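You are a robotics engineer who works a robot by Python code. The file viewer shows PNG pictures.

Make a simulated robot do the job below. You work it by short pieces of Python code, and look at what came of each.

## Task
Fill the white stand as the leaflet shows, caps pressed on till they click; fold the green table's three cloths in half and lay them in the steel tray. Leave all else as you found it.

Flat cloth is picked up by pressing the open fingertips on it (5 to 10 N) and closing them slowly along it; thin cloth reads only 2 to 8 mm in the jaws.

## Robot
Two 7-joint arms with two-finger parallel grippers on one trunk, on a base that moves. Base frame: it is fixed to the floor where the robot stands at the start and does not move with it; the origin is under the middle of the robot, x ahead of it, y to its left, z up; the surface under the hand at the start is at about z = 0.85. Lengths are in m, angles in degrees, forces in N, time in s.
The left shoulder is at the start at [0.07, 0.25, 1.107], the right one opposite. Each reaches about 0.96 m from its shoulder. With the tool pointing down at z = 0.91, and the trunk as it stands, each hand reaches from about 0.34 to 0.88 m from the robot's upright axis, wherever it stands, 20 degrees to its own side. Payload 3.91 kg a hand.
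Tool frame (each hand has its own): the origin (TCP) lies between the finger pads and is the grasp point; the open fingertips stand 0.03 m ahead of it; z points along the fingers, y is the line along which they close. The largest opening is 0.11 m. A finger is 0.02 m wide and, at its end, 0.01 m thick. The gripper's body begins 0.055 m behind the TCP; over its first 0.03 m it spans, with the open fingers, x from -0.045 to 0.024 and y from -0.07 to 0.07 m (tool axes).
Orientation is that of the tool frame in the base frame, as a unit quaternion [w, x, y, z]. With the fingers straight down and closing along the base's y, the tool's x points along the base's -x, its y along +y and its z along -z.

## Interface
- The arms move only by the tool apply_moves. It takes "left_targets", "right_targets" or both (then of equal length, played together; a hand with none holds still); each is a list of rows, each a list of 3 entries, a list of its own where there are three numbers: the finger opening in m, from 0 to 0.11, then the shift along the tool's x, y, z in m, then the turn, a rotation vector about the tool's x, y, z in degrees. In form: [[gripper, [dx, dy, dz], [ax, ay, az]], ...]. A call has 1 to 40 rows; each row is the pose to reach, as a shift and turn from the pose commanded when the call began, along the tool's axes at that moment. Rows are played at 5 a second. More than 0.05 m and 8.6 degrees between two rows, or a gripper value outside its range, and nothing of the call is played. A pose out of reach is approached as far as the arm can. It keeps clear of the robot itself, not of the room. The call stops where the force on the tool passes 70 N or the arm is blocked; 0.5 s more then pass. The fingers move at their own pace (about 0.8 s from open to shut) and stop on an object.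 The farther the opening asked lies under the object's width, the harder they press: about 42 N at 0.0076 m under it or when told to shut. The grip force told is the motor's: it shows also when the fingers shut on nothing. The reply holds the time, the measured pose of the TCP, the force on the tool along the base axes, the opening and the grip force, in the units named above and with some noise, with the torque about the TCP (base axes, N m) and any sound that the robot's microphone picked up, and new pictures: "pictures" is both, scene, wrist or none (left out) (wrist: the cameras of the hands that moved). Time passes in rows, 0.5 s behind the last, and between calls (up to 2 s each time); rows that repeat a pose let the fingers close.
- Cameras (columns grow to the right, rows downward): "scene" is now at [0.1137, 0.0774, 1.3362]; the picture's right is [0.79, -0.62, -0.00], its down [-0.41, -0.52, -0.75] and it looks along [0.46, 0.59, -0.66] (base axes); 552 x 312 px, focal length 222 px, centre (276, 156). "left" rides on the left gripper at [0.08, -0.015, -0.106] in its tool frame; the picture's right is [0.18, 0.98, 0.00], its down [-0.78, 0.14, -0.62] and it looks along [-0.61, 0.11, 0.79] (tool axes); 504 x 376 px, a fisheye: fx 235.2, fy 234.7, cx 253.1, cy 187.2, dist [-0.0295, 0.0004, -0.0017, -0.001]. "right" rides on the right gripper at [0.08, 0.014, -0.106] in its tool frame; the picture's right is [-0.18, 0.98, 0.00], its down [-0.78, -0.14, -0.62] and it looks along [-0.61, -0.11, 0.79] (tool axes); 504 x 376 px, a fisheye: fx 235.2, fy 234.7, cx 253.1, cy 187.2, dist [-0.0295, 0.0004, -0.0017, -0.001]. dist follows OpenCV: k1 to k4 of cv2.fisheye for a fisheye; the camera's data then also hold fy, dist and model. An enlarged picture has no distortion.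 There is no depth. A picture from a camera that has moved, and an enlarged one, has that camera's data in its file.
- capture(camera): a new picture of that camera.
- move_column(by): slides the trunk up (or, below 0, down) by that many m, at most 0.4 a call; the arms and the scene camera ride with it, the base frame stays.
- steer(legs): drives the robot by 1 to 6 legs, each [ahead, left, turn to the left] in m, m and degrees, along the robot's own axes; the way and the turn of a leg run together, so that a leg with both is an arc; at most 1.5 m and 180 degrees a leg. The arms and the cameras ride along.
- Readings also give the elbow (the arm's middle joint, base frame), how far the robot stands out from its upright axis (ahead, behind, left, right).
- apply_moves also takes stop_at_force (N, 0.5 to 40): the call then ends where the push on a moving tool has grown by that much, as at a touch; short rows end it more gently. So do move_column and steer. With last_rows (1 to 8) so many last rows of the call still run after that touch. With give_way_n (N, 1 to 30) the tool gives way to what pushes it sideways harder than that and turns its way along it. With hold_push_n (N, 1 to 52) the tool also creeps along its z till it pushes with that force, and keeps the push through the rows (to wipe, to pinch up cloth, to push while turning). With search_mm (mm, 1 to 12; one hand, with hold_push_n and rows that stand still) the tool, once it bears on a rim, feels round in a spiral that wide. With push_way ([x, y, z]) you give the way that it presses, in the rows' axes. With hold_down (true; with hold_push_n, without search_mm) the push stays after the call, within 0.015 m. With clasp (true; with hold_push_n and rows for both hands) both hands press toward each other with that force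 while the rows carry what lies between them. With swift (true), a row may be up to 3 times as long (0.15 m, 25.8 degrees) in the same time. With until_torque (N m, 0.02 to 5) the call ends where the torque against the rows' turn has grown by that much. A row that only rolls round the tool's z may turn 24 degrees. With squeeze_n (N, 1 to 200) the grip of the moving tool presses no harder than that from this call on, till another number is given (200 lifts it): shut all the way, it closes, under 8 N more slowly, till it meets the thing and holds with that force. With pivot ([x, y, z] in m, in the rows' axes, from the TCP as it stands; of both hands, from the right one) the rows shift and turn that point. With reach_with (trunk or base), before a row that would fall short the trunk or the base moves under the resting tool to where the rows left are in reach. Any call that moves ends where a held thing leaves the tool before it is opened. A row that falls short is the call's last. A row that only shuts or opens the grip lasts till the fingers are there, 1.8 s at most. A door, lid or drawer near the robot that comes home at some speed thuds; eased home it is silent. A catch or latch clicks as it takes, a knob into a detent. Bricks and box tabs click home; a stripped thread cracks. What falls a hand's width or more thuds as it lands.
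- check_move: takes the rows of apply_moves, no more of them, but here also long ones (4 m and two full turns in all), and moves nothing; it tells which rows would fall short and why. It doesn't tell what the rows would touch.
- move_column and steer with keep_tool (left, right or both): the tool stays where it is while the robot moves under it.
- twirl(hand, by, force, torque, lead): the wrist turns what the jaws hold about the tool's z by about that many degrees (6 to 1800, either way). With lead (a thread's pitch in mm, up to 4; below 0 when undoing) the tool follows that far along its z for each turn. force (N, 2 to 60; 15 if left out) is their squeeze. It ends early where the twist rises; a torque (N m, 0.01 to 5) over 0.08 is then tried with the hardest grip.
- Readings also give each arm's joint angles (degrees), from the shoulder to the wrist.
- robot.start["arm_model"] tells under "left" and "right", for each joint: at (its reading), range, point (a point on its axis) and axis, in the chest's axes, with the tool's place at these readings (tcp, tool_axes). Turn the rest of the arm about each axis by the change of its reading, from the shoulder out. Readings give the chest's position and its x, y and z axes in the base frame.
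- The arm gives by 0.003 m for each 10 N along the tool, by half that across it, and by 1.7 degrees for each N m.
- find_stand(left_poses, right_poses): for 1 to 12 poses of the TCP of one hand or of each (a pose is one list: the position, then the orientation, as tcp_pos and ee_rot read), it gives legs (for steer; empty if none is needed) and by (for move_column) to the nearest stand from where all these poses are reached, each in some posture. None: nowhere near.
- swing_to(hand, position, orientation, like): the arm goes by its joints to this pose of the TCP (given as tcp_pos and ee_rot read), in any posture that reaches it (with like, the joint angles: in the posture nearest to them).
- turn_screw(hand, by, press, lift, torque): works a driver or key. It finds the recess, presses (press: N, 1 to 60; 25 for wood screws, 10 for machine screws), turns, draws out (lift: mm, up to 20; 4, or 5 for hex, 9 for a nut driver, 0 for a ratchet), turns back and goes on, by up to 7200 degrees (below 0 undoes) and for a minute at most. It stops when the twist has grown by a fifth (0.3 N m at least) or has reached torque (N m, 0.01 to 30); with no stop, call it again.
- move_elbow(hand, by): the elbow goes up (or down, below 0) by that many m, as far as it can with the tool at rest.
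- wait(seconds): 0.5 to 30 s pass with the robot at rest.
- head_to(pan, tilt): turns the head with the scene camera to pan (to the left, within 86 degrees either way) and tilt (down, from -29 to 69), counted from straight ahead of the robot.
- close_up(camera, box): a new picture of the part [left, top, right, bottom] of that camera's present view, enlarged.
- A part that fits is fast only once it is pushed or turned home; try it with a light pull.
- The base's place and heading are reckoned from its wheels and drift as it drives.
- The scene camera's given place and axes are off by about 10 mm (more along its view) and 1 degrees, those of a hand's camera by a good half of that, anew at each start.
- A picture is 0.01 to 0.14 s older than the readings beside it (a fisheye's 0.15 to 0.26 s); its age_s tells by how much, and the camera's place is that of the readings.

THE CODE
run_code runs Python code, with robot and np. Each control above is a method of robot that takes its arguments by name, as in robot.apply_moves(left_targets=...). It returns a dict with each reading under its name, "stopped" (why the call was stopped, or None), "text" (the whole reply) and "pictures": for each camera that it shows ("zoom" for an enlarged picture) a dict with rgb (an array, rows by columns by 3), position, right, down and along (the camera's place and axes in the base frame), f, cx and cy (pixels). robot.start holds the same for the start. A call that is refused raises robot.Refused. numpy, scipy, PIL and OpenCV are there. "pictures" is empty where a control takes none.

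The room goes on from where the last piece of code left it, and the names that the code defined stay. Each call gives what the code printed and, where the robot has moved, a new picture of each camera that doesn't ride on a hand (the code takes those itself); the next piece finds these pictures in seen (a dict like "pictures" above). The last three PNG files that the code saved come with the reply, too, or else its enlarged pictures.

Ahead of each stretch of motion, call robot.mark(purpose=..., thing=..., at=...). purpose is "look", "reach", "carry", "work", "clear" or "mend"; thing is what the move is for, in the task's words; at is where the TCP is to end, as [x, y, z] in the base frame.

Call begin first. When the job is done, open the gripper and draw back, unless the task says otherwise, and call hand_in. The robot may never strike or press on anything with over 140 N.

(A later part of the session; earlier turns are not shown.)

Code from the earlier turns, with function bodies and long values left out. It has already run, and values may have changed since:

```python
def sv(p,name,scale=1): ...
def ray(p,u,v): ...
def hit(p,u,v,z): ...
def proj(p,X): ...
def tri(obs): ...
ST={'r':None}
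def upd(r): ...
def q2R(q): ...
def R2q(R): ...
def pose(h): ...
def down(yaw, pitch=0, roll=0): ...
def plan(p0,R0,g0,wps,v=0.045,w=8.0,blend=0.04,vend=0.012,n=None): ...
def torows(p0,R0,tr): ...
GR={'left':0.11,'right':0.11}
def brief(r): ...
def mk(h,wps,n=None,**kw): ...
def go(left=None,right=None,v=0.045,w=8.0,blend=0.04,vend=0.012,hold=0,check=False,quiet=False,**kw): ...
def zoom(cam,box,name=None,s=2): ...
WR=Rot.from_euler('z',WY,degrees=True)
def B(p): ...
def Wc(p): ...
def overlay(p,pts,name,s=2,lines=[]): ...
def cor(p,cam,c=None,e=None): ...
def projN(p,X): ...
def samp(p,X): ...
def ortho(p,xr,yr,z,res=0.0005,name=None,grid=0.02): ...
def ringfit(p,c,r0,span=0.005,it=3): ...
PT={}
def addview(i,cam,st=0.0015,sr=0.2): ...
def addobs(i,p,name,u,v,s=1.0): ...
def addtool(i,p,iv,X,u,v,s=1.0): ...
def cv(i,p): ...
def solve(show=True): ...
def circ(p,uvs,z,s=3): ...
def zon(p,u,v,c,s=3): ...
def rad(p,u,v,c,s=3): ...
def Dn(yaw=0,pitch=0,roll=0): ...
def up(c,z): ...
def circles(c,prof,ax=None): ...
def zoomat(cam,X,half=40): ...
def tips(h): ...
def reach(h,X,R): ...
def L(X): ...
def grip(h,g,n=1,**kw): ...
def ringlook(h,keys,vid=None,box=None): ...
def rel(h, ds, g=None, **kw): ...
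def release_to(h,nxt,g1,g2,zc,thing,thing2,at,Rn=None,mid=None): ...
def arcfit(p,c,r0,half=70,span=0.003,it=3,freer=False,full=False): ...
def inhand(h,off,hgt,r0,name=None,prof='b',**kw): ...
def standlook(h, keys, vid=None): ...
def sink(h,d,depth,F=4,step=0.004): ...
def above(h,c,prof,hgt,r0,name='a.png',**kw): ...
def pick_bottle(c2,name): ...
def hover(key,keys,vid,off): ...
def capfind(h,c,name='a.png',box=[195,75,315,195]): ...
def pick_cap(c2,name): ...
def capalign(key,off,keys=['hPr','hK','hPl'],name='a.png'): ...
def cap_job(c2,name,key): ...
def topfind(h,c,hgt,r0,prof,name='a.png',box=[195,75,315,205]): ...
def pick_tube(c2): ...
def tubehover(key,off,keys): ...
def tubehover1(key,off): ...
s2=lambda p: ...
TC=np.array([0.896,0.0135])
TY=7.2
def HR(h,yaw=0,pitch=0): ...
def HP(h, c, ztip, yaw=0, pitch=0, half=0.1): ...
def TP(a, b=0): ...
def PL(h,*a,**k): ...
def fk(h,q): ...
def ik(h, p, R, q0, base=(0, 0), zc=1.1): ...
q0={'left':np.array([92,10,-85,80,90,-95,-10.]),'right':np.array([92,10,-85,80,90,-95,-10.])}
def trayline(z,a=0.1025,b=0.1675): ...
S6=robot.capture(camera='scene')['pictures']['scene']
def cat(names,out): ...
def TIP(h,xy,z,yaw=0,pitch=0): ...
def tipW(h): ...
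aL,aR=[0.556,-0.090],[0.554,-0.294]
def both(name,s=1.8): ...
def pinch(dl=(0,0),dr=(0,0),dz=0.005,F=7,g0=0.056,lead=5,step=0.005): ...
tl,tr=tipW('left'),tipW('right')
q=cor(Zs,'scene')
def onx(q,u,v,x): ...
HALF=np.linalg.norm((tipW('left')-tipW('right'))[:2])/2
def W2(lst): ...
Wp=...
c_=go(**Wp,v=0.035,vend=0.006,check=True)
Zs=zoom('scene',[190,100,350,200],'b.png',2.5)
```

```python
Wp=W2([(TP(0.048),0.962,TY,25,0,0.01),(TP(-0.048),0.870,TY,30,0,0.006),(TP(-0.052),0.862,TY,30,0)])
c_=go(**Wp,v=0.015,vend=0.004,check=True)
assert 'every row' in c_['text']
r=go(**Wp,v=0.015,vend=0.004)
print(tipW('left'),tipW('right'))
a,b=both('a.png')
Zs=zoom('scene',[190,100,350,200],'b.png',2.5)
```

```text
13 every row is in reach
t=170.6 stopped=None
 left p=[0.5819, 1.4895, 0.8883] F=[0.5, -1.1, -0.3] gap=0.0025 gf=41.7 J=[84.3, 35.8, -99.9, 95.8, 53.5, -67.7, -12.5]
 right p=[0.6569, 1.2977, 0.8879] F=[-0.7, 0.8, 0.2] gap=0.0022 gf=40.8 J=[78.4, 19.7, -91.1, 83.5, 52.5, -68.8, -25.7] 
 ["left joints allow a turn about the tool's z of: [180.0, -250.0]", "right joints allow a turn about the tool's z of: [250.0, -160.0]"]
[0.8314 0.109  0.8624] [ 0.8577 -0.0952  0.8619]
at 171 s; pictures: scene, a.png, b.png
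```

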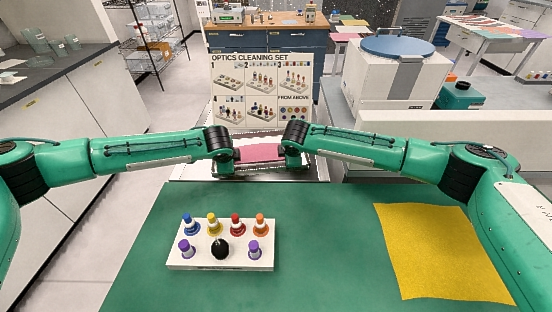

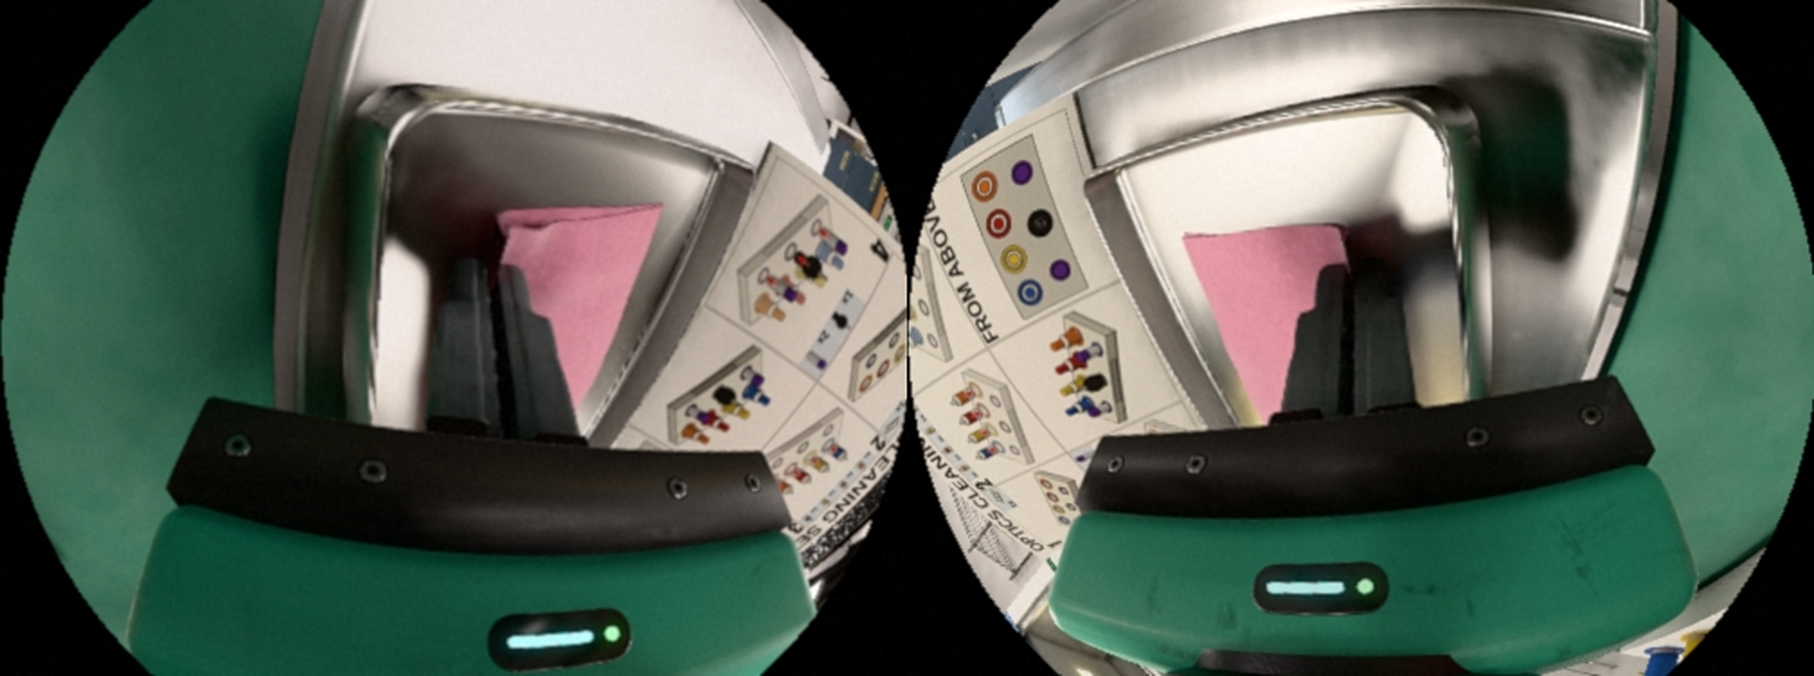

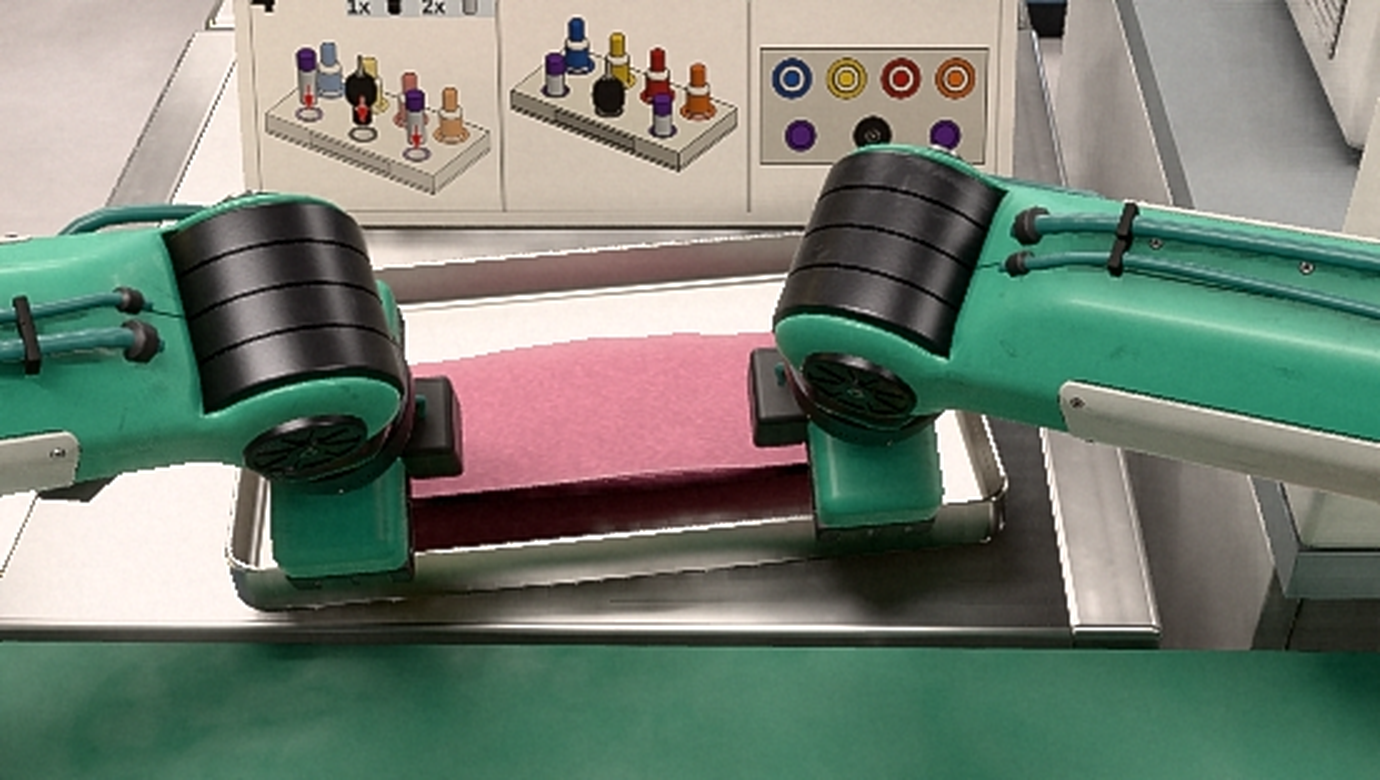

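```python
S7=robot.capture(camera='scene')['pictures']['scene']
ortho(cor(S6,'scene'),(0.38,0.72),(-0.66,-0.28),0.851,res=0.0005,name='a.png',grid=0.02)
print({k:Wc(PT[k]) for k in ['yelFL','yelFR','yelBL','yelBR']})
zc=ST['r']['chest position'][2]; print(zc)
for z in(0.851,1.01):
    print([ik(h,*TIP(h,xy,z),q0[h],(0.12,-0.0685),zc) for h,xy in(('left',[0.558,-0.362]),('right',[0.551,-0.566]))])
```

```text
{'yelFL': array([ 0.4298, -0.3304,  0.851 ]), 'yelFR': array([ 0.4219, -0.5781,  0.8507]), 'yelBL': array([ 0.6806, -0.3415,  0.8501]), 'yelBR': array([ 0.6734, -0.5905,  0.8504])}
1.1758
[(array([ 74., -20., -90.,  71.,  74., -87.,   1.]), 12.1, array([0.54, 0.02, 1.08])), (array([ 70.,  87., -87., 115.,  82., -76., -62.]), 0.0, array([ 0.22, -0.72,  1.16]))]
[(array([ 98., -20., -90.,  73.,  98., -87.,   3.]), 11.7, array([0.55, 0.02, 1.23])), (array([ 93.,  89., -85., 116.,  94., -98., -62.]), 0.0, array([ 0.21, -0.72,  1.18]))]
at 171 s; pictures: a.png
```

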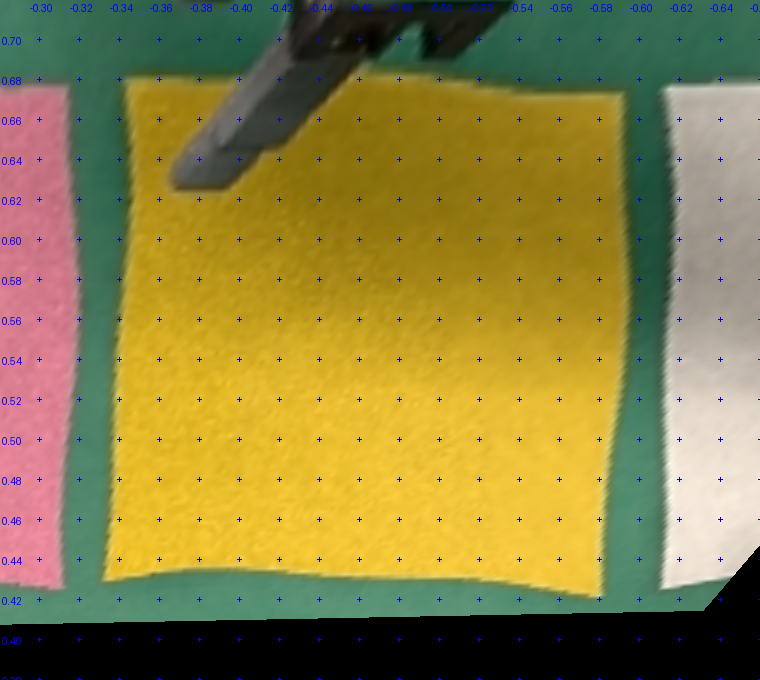

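```python
for by in(-0.11,-0.125):
    print(by,[ik(h,*TIP(h,xy,0.851),q0[h],(0.12,by),zc) for h,xy in(('left',[0.558,-0.364]),('right',[0.551,-0.568]))])
    print('   ',[ik(h,*HP(h,TP(0.07),1.0,TY,25,HALF),q0[h],(0.12,by),zc) for h in('left','right')])
robot.mark(purpose='clear',thing='pink cloth',at=L(HP('right',TP(-0.13),0.99,TY,25,HALF)[0]))
def letgo(a,z):
    A={}
    for h in('left','right'):
        p0,R0=pose(h); tr=[(*HP(h,TP(a-da),z+dz,TY,30,HALF),g) for da,dz,g in[(0,0.001,0.012),(0.001,0.004,0.022),(0.004,0.010,0.026),(0.010,0.022,0.028),(0.020,0.042,0.03),(0.034,0.068,0.034),(0.05,0.095,0.04)]]
        A[h+'_targets']=torows(p0,R0,tr); GR[h]=0.04
    r=upd(robot.apply_moves(**A)); brief(r); return r
r=letgo(-0.052,0.862)
a,b=both('a.png')
Zs=zoom('scene',[190,100,350,200],'b.png',2.5)
```

```text
-0.11 [(array([ 72., -17., -88.,  76.,  72., -92.,   2.]), 0.0, array([0.55, 0.  , 1.06])), (array([ 70.,  85., -87., 118.,  81., -77., -55.]), 0.0, array([ 0.24, -0.76,  1.16]))]
    [(array([ 90.,  29., -86.,  65.,  71., -75., -45.]), 0.0, array([0.55, 0.31, 1.18])), (array([ 90.,  -4., -86.,  35.,  74., -72., -56.]), 0.0, array([ 0.58, -0.31,  1.18]))]
-0.125 [(array([ 72., -14., -88.,  79.,  72., -93.,   2.]), 0.0, array([0.55, 0.  , 1.06])), (array([ 70.,  83., -87., 120.,  80., -77., -53.]), 0.0, array([ 0.25, -0.77,  1.15]))]
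    [(array([ 90.,  30., -86.,  65.,  71., -75., -46.]), 0.0, array([0.54, 0.31, 1.18])), (array([ 91.,  -7., -86.,  31.,  74., -71., -57.]), 0.0, array([ 0.58, -0.31,  1.18]))]
t=173.2 stopped=None
 left p=[0.5347, 1.4712, 0.9825] F=[0.4, -0.2, -0.5] gap=0.0398 gf=0.0 J=[92.6, 39.5, -97.2, 107.9, 60.2, -77.5, -9.4]
 right p=[0.6084, 1.2798, 0.983] F=[-0.3, -0.3, 0.1] gap=0.0398 gf=0.0 J=[85.5, 24.3, -88.1, 97.3, 57.6, -78.6, -21.4] 
 ["left joints allow a turn about the tool's z of: [170.0, -250.0]", "right joints allow a turn about the tool's z of: [250.0, -160.0]"]
at 173 s; pictures: scene, a.png, b.png
```

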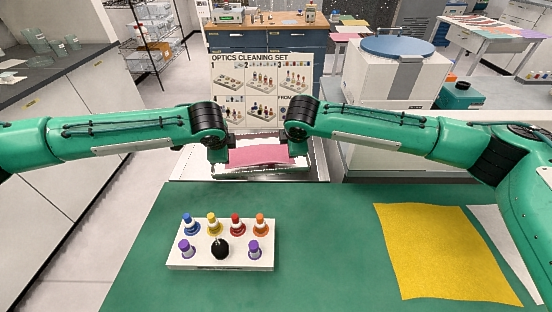

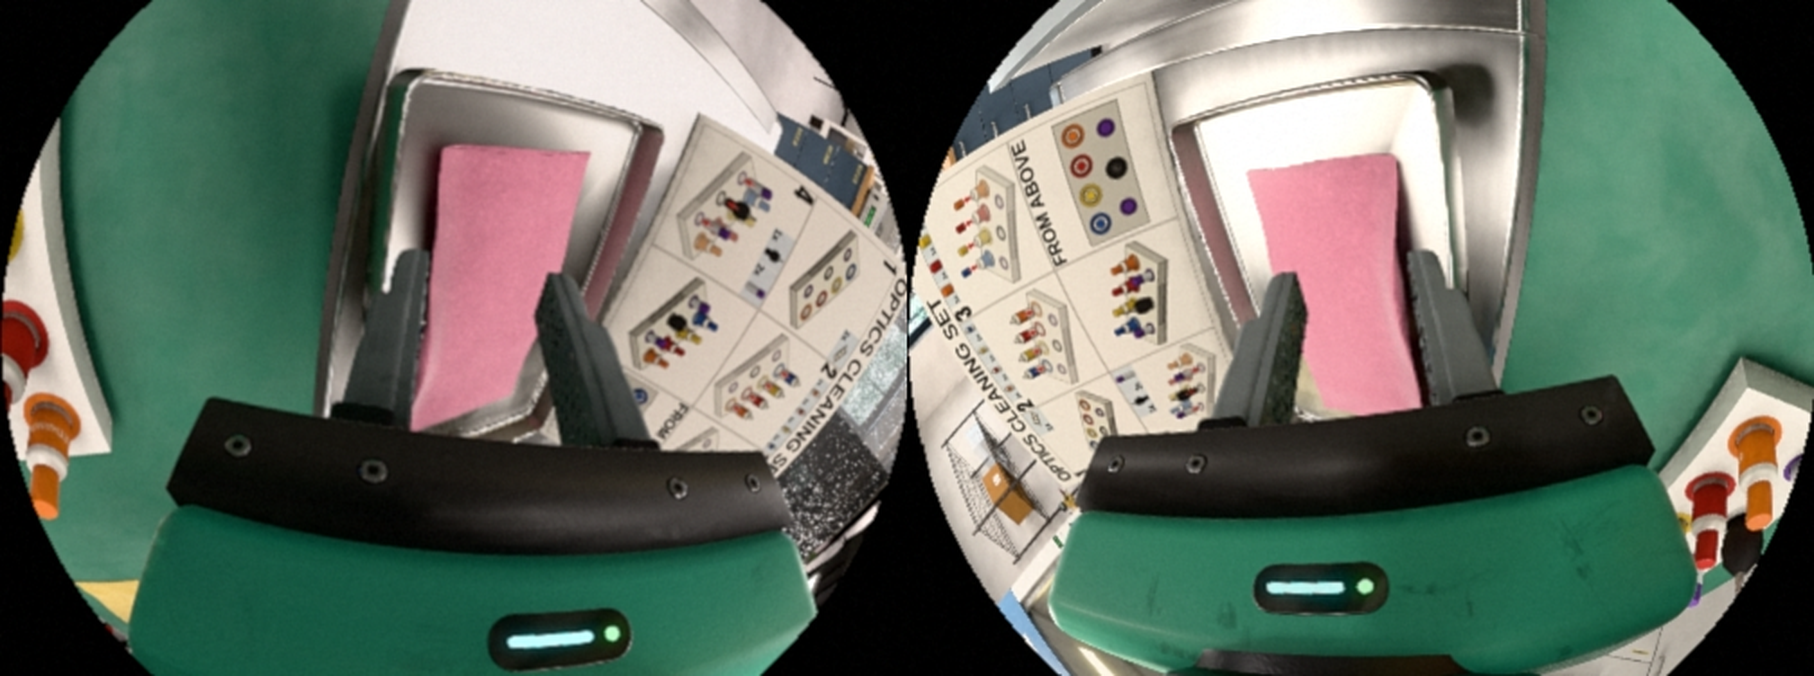

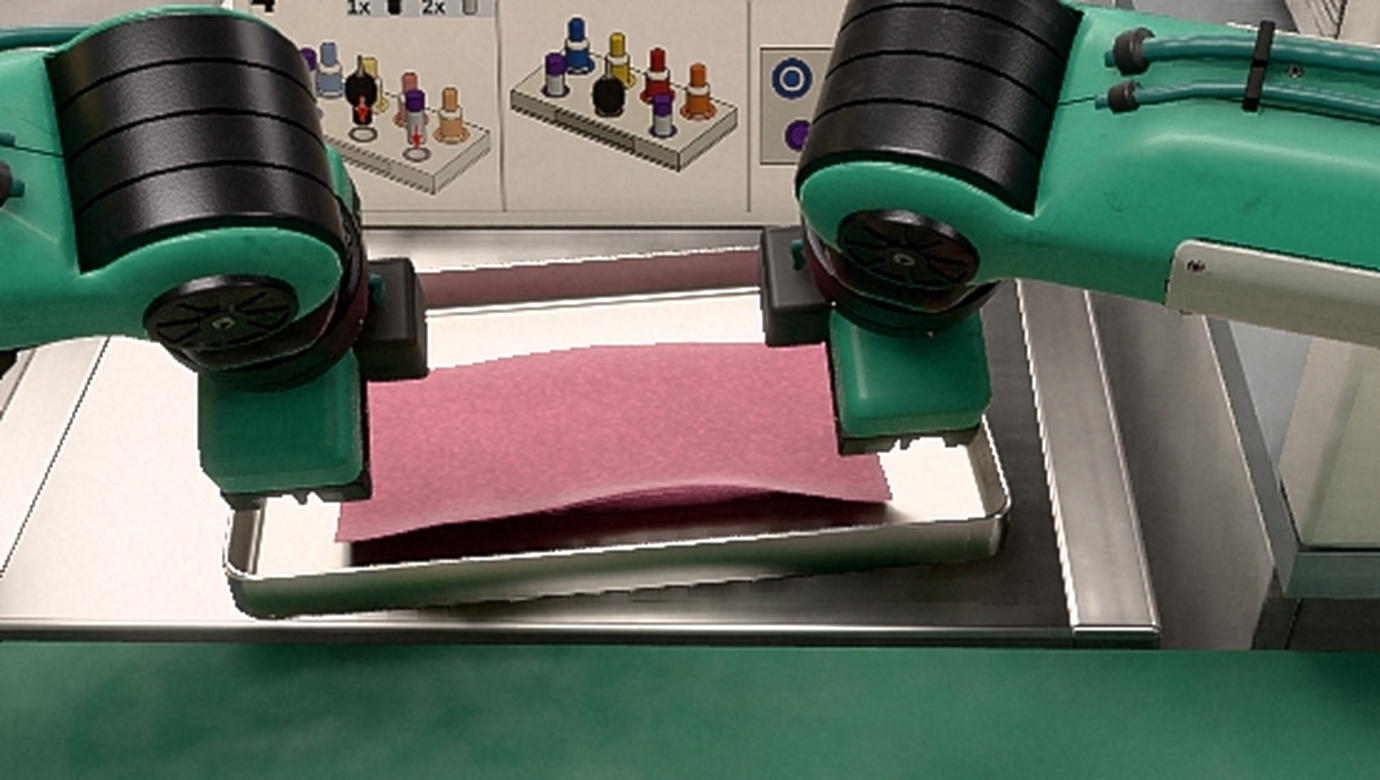

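```python
robot.mark(purpose='reach',thing='yellow cloth',at=L(TIP('right',[0.551,-0.568],0.851)[0]))
Wp=W2([([0.69,-0.17],1.02,3,10,0.05,0.09),([0.555,-0.414],0.95,-2,0,0.056)])
c_=go(**Wp,v=0.045,check=True); assert 'every row' in c_['text']
r=go(**Wp,v=0.045)
r=upd(robot.steer(legs=[[0,-0.052,0]])); brief(r); print(Wc([*r['robot x, y, heading'][:2],0]),r['robot x, y, heading'],r['left_elbow'])
a,b=both('a.png')
ZTr=zoom('scene',[170,110,330,200]); overlay(cor(ZTr,'scene'),[PT[k] for k in('sBL','sBR')],'b.png',2.5,[trayline(0.878)])
ortho(cor(a,'left'),(0.38,0.72),(-0.64,-0.28),0.851,res=0.0005,name='t1.png',grid=0.02)
ortho(cor(b,'right'),(0.38,0.72),(-0.64,-0.28),0.851,res=0.0005,name='t2.png',grid=0.02)
cat(['t1.png','t2.png'],'c.png')
```

```text
13 every row is in reach
t=177.0 stopped=None
 left p=[0.4329, 1.0206, 0.9779] F=[0.2, -0.1, -0.3] gap=0.0538 gf=0.0 J=[89.5, -15.0, -90.5, 80.9, 89.6, -89.7, 3.4]
 right p=[0.4783, 0.8194, 0.9801] F=[-0.5, -0.2, 0.0] gap=0.0554 gf=0.1 J=[82.3, 86.3, -82.5, 122.0, 89.4, -90.1, -52.2] 
 ["left joints allow a turn about the tool's z of: [170.0, -170.0]", "right joints allow a turn about the tool's z of: [220.0, -120.0]"]
t=178.6 stopped=None
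 left p=[0.4448, 0.9716, 0.9784] F=[0.2, 0.1, -0.1] gap=0.0538 gf=0.1 J=[89.5, -15.0, -90.4, 81.0, 89.6, -89.7, 3.5]
 right p=[0.4903, 0.7714, 0.9809] F=[-0.1, -0.5, 0.0] gap=0.0554 gf=0.1 J=[82.3, 86.2, -82.5, 122.1, 89.4, -90.1, -52.1] 
 []
[ 0.1178 -0.1172  0.    ] [-0.0417, 1.1027, 14.3] [0.368, 1.3361, 1.173]
at 179 s; pictures: scene, a.png, b.png, c.png
```

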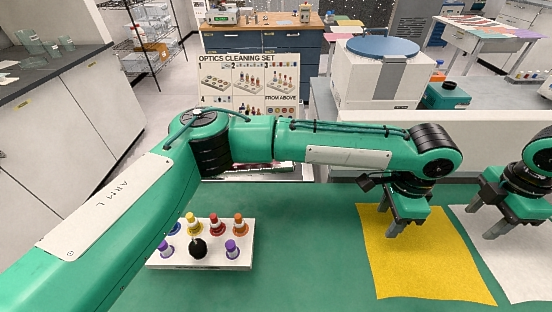

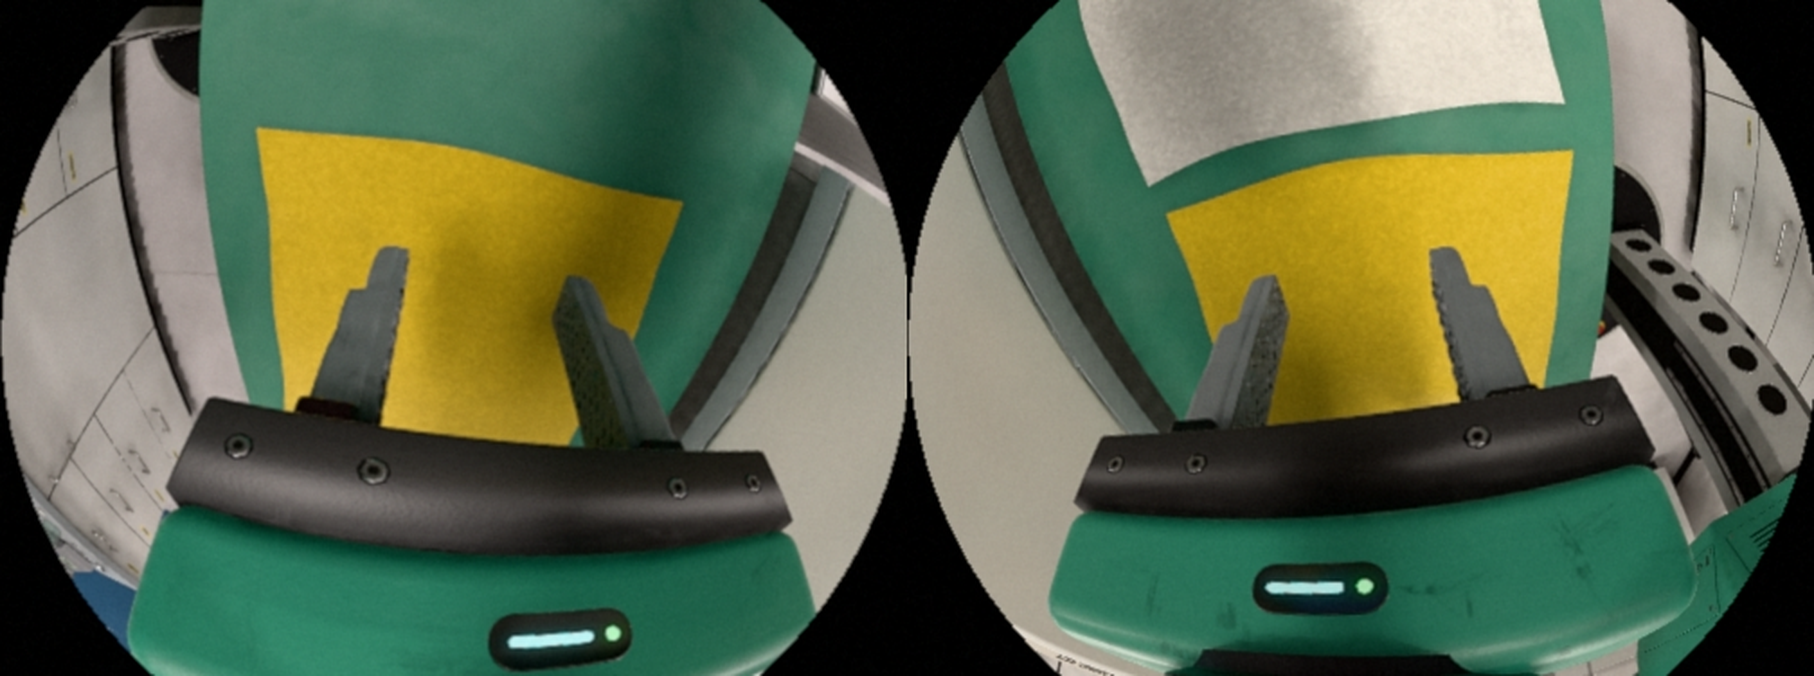

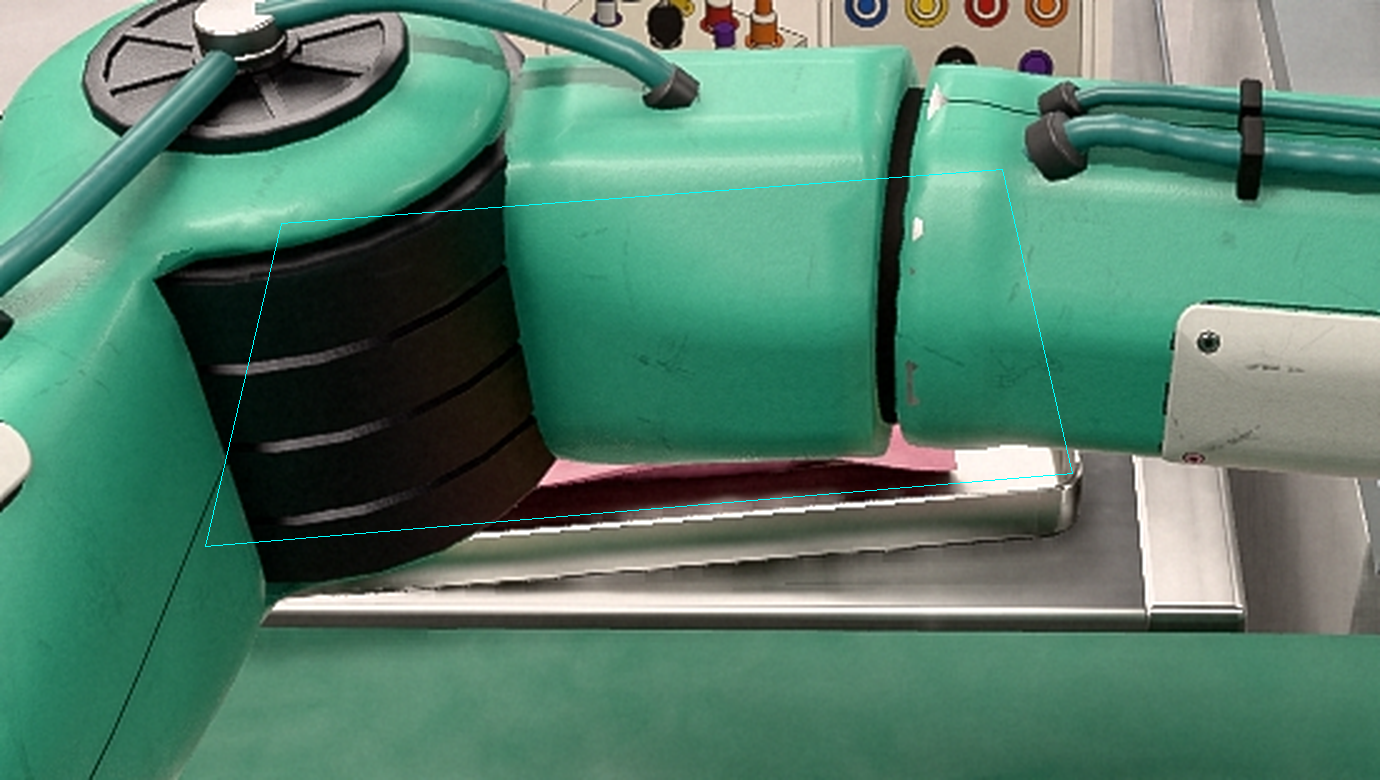

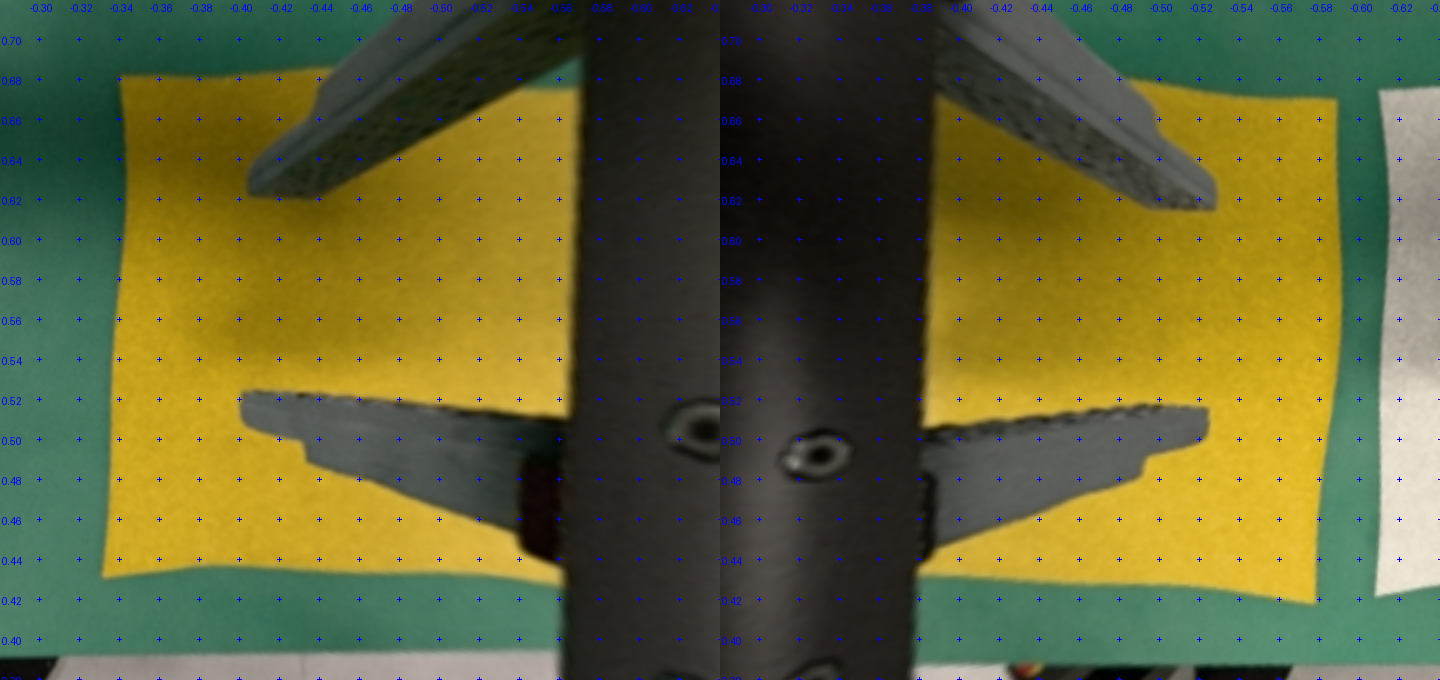

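```python
q=cor(Zs,'scene')
def TPinv(xy):
    t=np.radians(TY); d=np.array(xy[:2])-TC; return np.array([d@[np.cos(t),np.sin(t)],d@[-np.sin(t),np.cos(t)]])
print('rim',[TPinv(Wc(hit(q,u/2.5,v/2.5,0.878))) for u,v in[(260,579),(620,550),(980,520),(224,560),(1012,497),(430,272),(755,247)]])
print('pink',[TPinv(Wc(hit(q,u/2.5,v/2.5,0.856))) for u,v in[(335,542),(891,500),(650,343),(430,370),(825,345)]])
aL,aR=[0.558,-0.362],[0.547,-0.567]
robot.mark(purpose='reach',thing='yellow cloth',at=L(TIP('right',aR,0.851)[0]))
Lw=[(*TIP('left',aL,0.859,-2.5),0.056)]; Rw=[(*TIP('right',aR,0.859,-2.5),0.056)]
c_=go(left=Lw,right=Rw,v=0.03,vend=0.005,check=True); assert 'every row' in c_['text']
r=go(left=Lw,right=Rw,v=0.03,vend=0.005); print(tipW('left'),tipW('right'),Wc(r['left_elbow']))
a,b=both('a.png')
ortho(cor(a,'left'),(0.38,0.72),(-0.44,-0.28),0.851,res=0.0005,name='t1.png',grid=0.02)
ortho(cor(b,'right'),(0.38,0.72),(-0.64,-0.48),0.851,res=0.0005,name='t2.png',grid=0.02)
cat(['t1.png','t2.png'],'c.png')
```

```text
rim [array([-0.1095,  0.1494]), array([-0.1103, -0.0012]), array([-0.1105, -0.1558]), array([-0.0966,  0.1657]), array([-0.0983, -0.1724]), array([0.096 , 0.0845]), array([ 0.097 , -0.0815])]
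pink [array([-0.0694,  0.1248]), array([-0.0721, -0.1247]), array([ 0.0528, -0.0235]), array([0.0449, 0.0861]), array([ 0.0407, -0.1104])]
5 every row is in reach
t=179.9 stopped=None
 left p=[0.4453, 0.9714, 0.8889] F=[0.0, -0.3, -0.3] gap=0.0538 gf=0.0 J=[83.2, -15.5, -97.4, 79.1, 84.5, -83.4, 2.9]
 right p=[0.483, 0.7698, 0.8882] F=[-0.3, -0.2, 0.0] gap=0.0554 gf=0.1 J=[73.0, 85.5, -87.8, 121.2, 81.2, -78.2, -50.9] 
 ["left joints allow a turn about the tool's z of: [170.0, -170.0]", "right joints allow a turn about the tool's z of: [220.0, -120.0]"]
[ 0.5585 -0.3623  0.8589] [ 0.5462 -0.567   0.8582] [0.5679 0.0069 1.127 ]
at 180 s; pictures: scene, a.png, c.png
```

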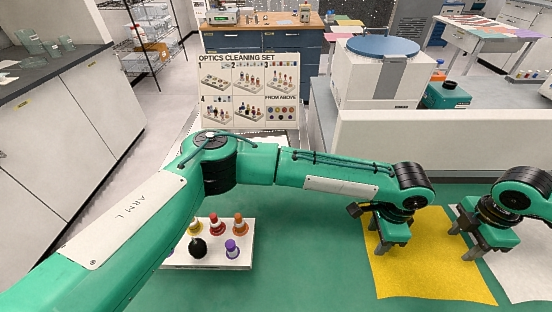

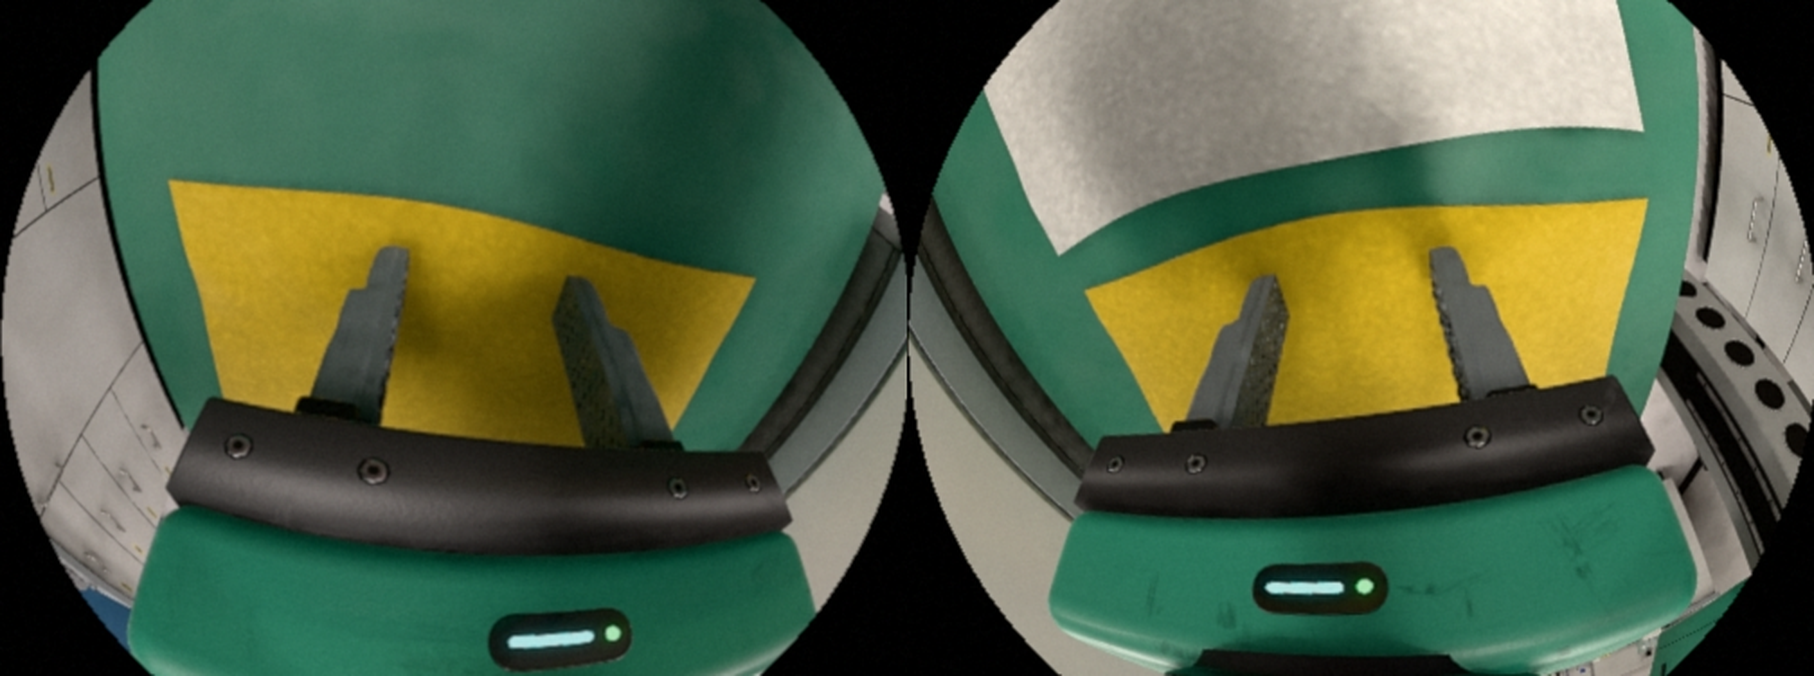

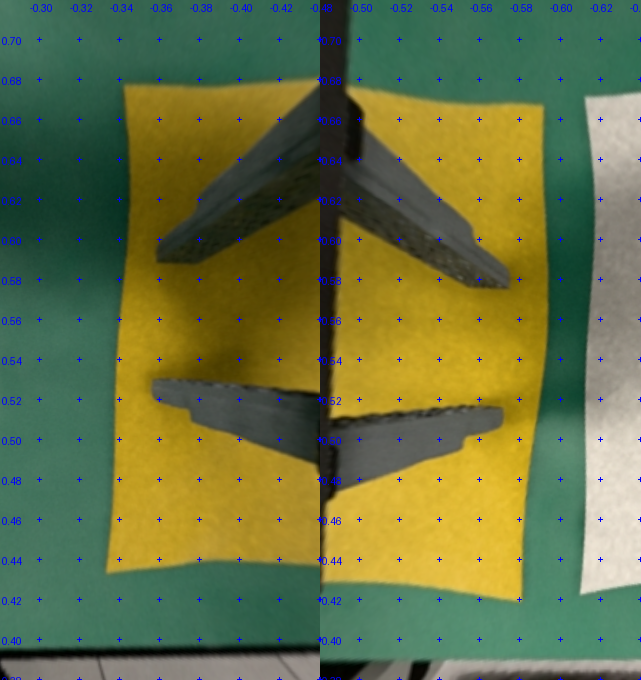

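```python
robot.mark(purpose='work',thing='yellow cloth',at=L(TIP('right',aR,1.01)[0]))
r=pinch(dl=(-0.001,0),dr=(-0.001,-0.001),g0=0.055)
assert r['left_finger_gap']>0.0012 and r['right_finger_gap']>0.0012
tl,tr=tipW('left'),tipW('right')
r=go(left=[(*TIP('left',tl[:2],1.012,-2.5),0.0)],right=[(*TIP('right',tr[:2],1.012,-2.5),0.0)],v=0.022,vend=0.01)
print(tipW('left'),tipW('right'))
a,b=both('a.png')
Zs=zoom('scene',[340,140,552,280],'b.png',2.5)
```

```text
t=185.7 stopped=None
 left p=[0.4431, 0.9713, 0.8813] F=[1.2, -0.2, 7.5] gap=0.0022 gf=42.4 J=[82.2, -15.5, -97.8, 78.9, 83.6, -82.9, 2.6]
 right p=[0.4824, 0.7687, 0.8824] F=[-2.3, 0.5, 7.8] gap=0.0022 gf=41.9 J=[72.0, 85.5, -87.9, 121.0, 80.3, -77.0, -50.9] 
 ["left joints allow a turn about the tool's z of: [170.0, -170.0]", "right joints allow a turn about the tool's z of: [220.0, -120.0]"]
[ 0.5564 -0.3619  0.8513] [ 0.5455 -0.568   0.8524]
t=187.9 stopped=None
 left p=[0.4435, 0.9711, 1.0399] F=[0.0, -0.3, -0.4] gap=0.0022 gf=42.0 J=[93.7, -15.0, -85.1, 80.7, 93.0, -94.3, 3.2]
 right p=[0.4829, 0.7687, 1.0399] F=[-0.4, 0.1, -0.2] gap=0.0022 gf=42.0 J=[83.0, 86.7, -73.3, 122.7, 94.7, -98.3, -51.3] 
 ["left joints allow a turn about the tool's z of: [170.0, -170.0]", "right joints allow a turn about the tool's z of: [220.0, -120.0]"]
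[ 0.5566 -0.3622  1.0099] [ 0.5461 -0.5682  1.0099]
at 189 s; pictures: scene, a.png, b.png
```

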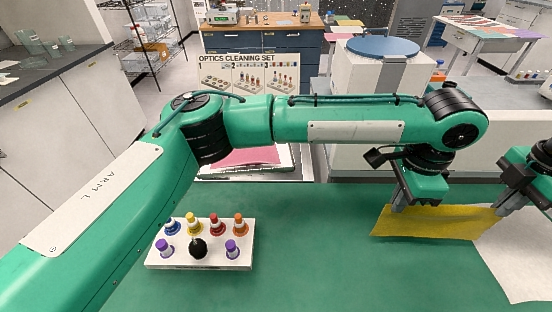

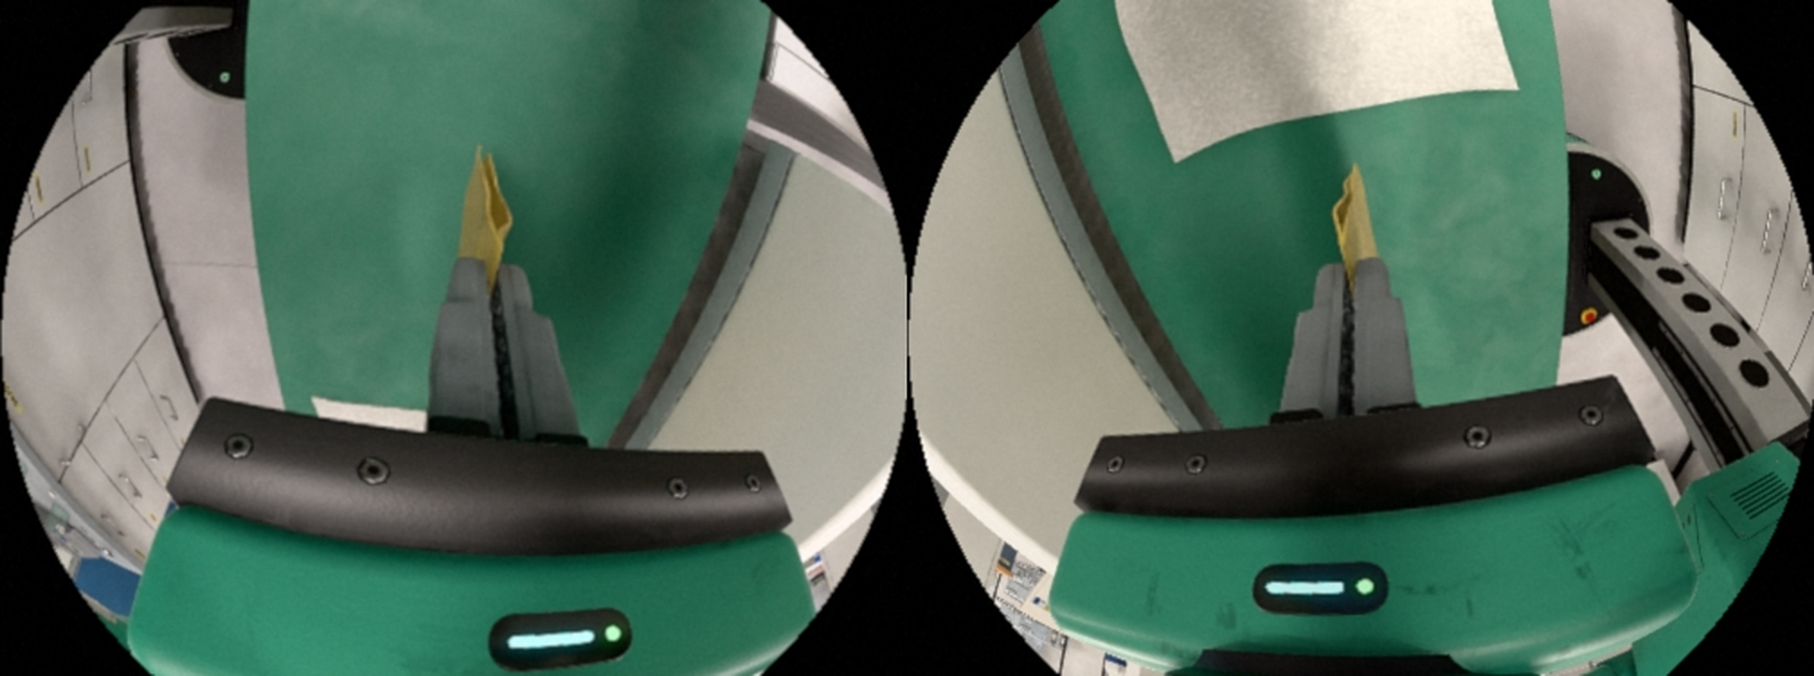

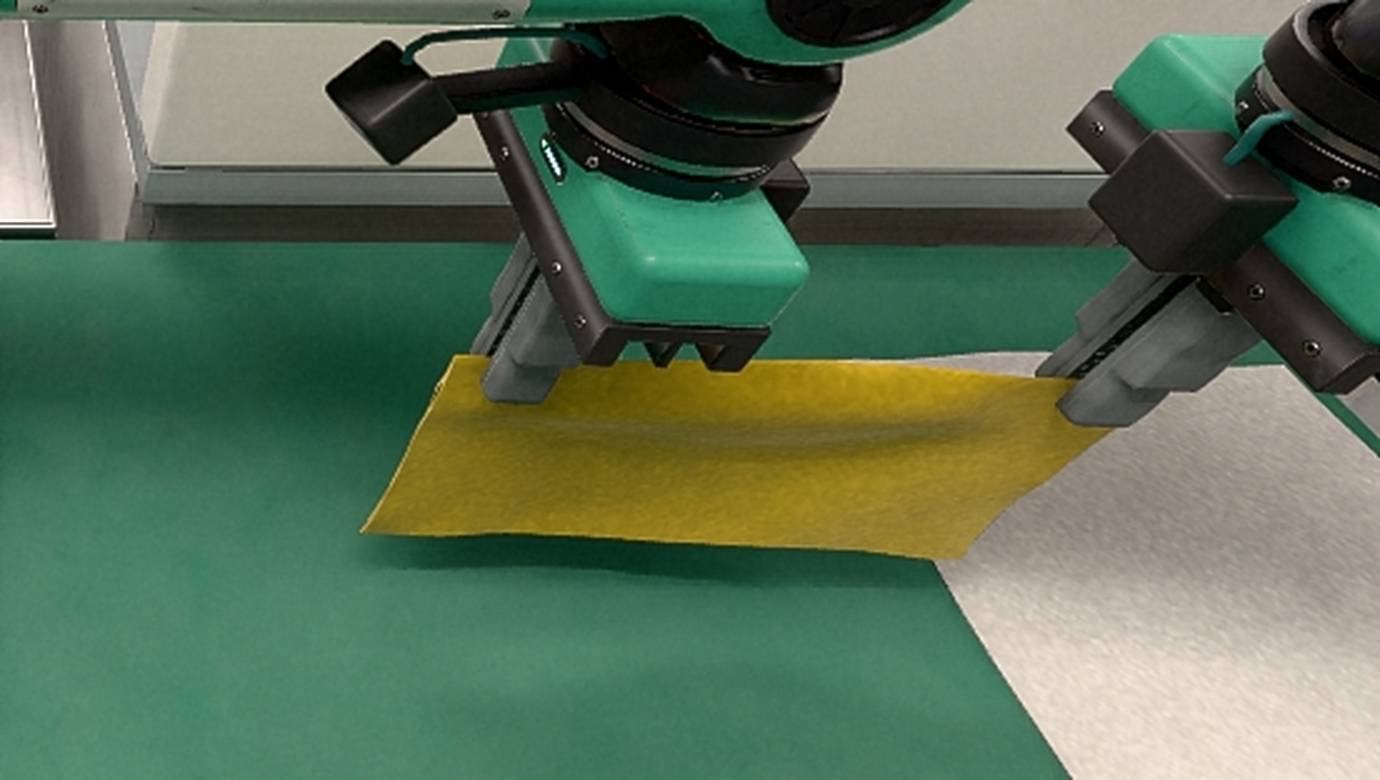

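```python
TC=TP(-0.007,-0.002); print(TC)
HALF=np.linalg.norm((tipW('left')-tipW('right'))[:2])/2; print(HALF)
Wp=W2([([0.665,-0.22],1.028,1,5,0,0.08),([0.82,-0.015],1.028,TY,18,0,0.07),(TP(0.07),1.003,TY,25,0,0.02),(TP(0.07),0.978,TY,25,0)])
c_=go(**Wp,v=0.038,vend=0.006,check=True); assert 'every row' in c_['text']
robot.mark(purpose='carry',thing='yellow cloth',at=L(HP('right',TP(-0.042),0.87,TY,30,HALF)[0]))
r=go(**Wp,v=0.038,vend=0.006)
print(tipW('left'),tipW('right'))
a,b=both('a.png')
Zs=zoom('scene',[175,100,335,200]); overlay(cor(Zs,'scene'),[],'b.png',2.5,[trayline(0.878)])
```

```text
[0.8893 0.0106]
0.10310735511312386
20 every row is in reach
t=193.6 stopped=None
 left p=[0.6912, 1.5328, 1.0041] F=[1.0, -1.8, -0.6] gap=0.0022 gf=42.3 J=[89.8, 31.2, -88.8, 69.1, 71.2, -73.0, -42.4]
 right p=[0.7699, 1.3392, 1.0019] F=[-1.3, 1.7, 0.0] gap=0.0022 gf=42.0 J=[87.7, -2.8, -82.5, 39.3, 68.1, -72.7, -53.3] 
 ["left joints allow a turn about the tool's z of: [130.0, -220.0]", "right joints allow a turn about the tool's z of: [230.0, -120.0]"]
[0.9456 0.1243 0.9769] [ 0.9748 -0.0825  0.9746]
at 195 s; pictures: scene, a.png, b.png
```

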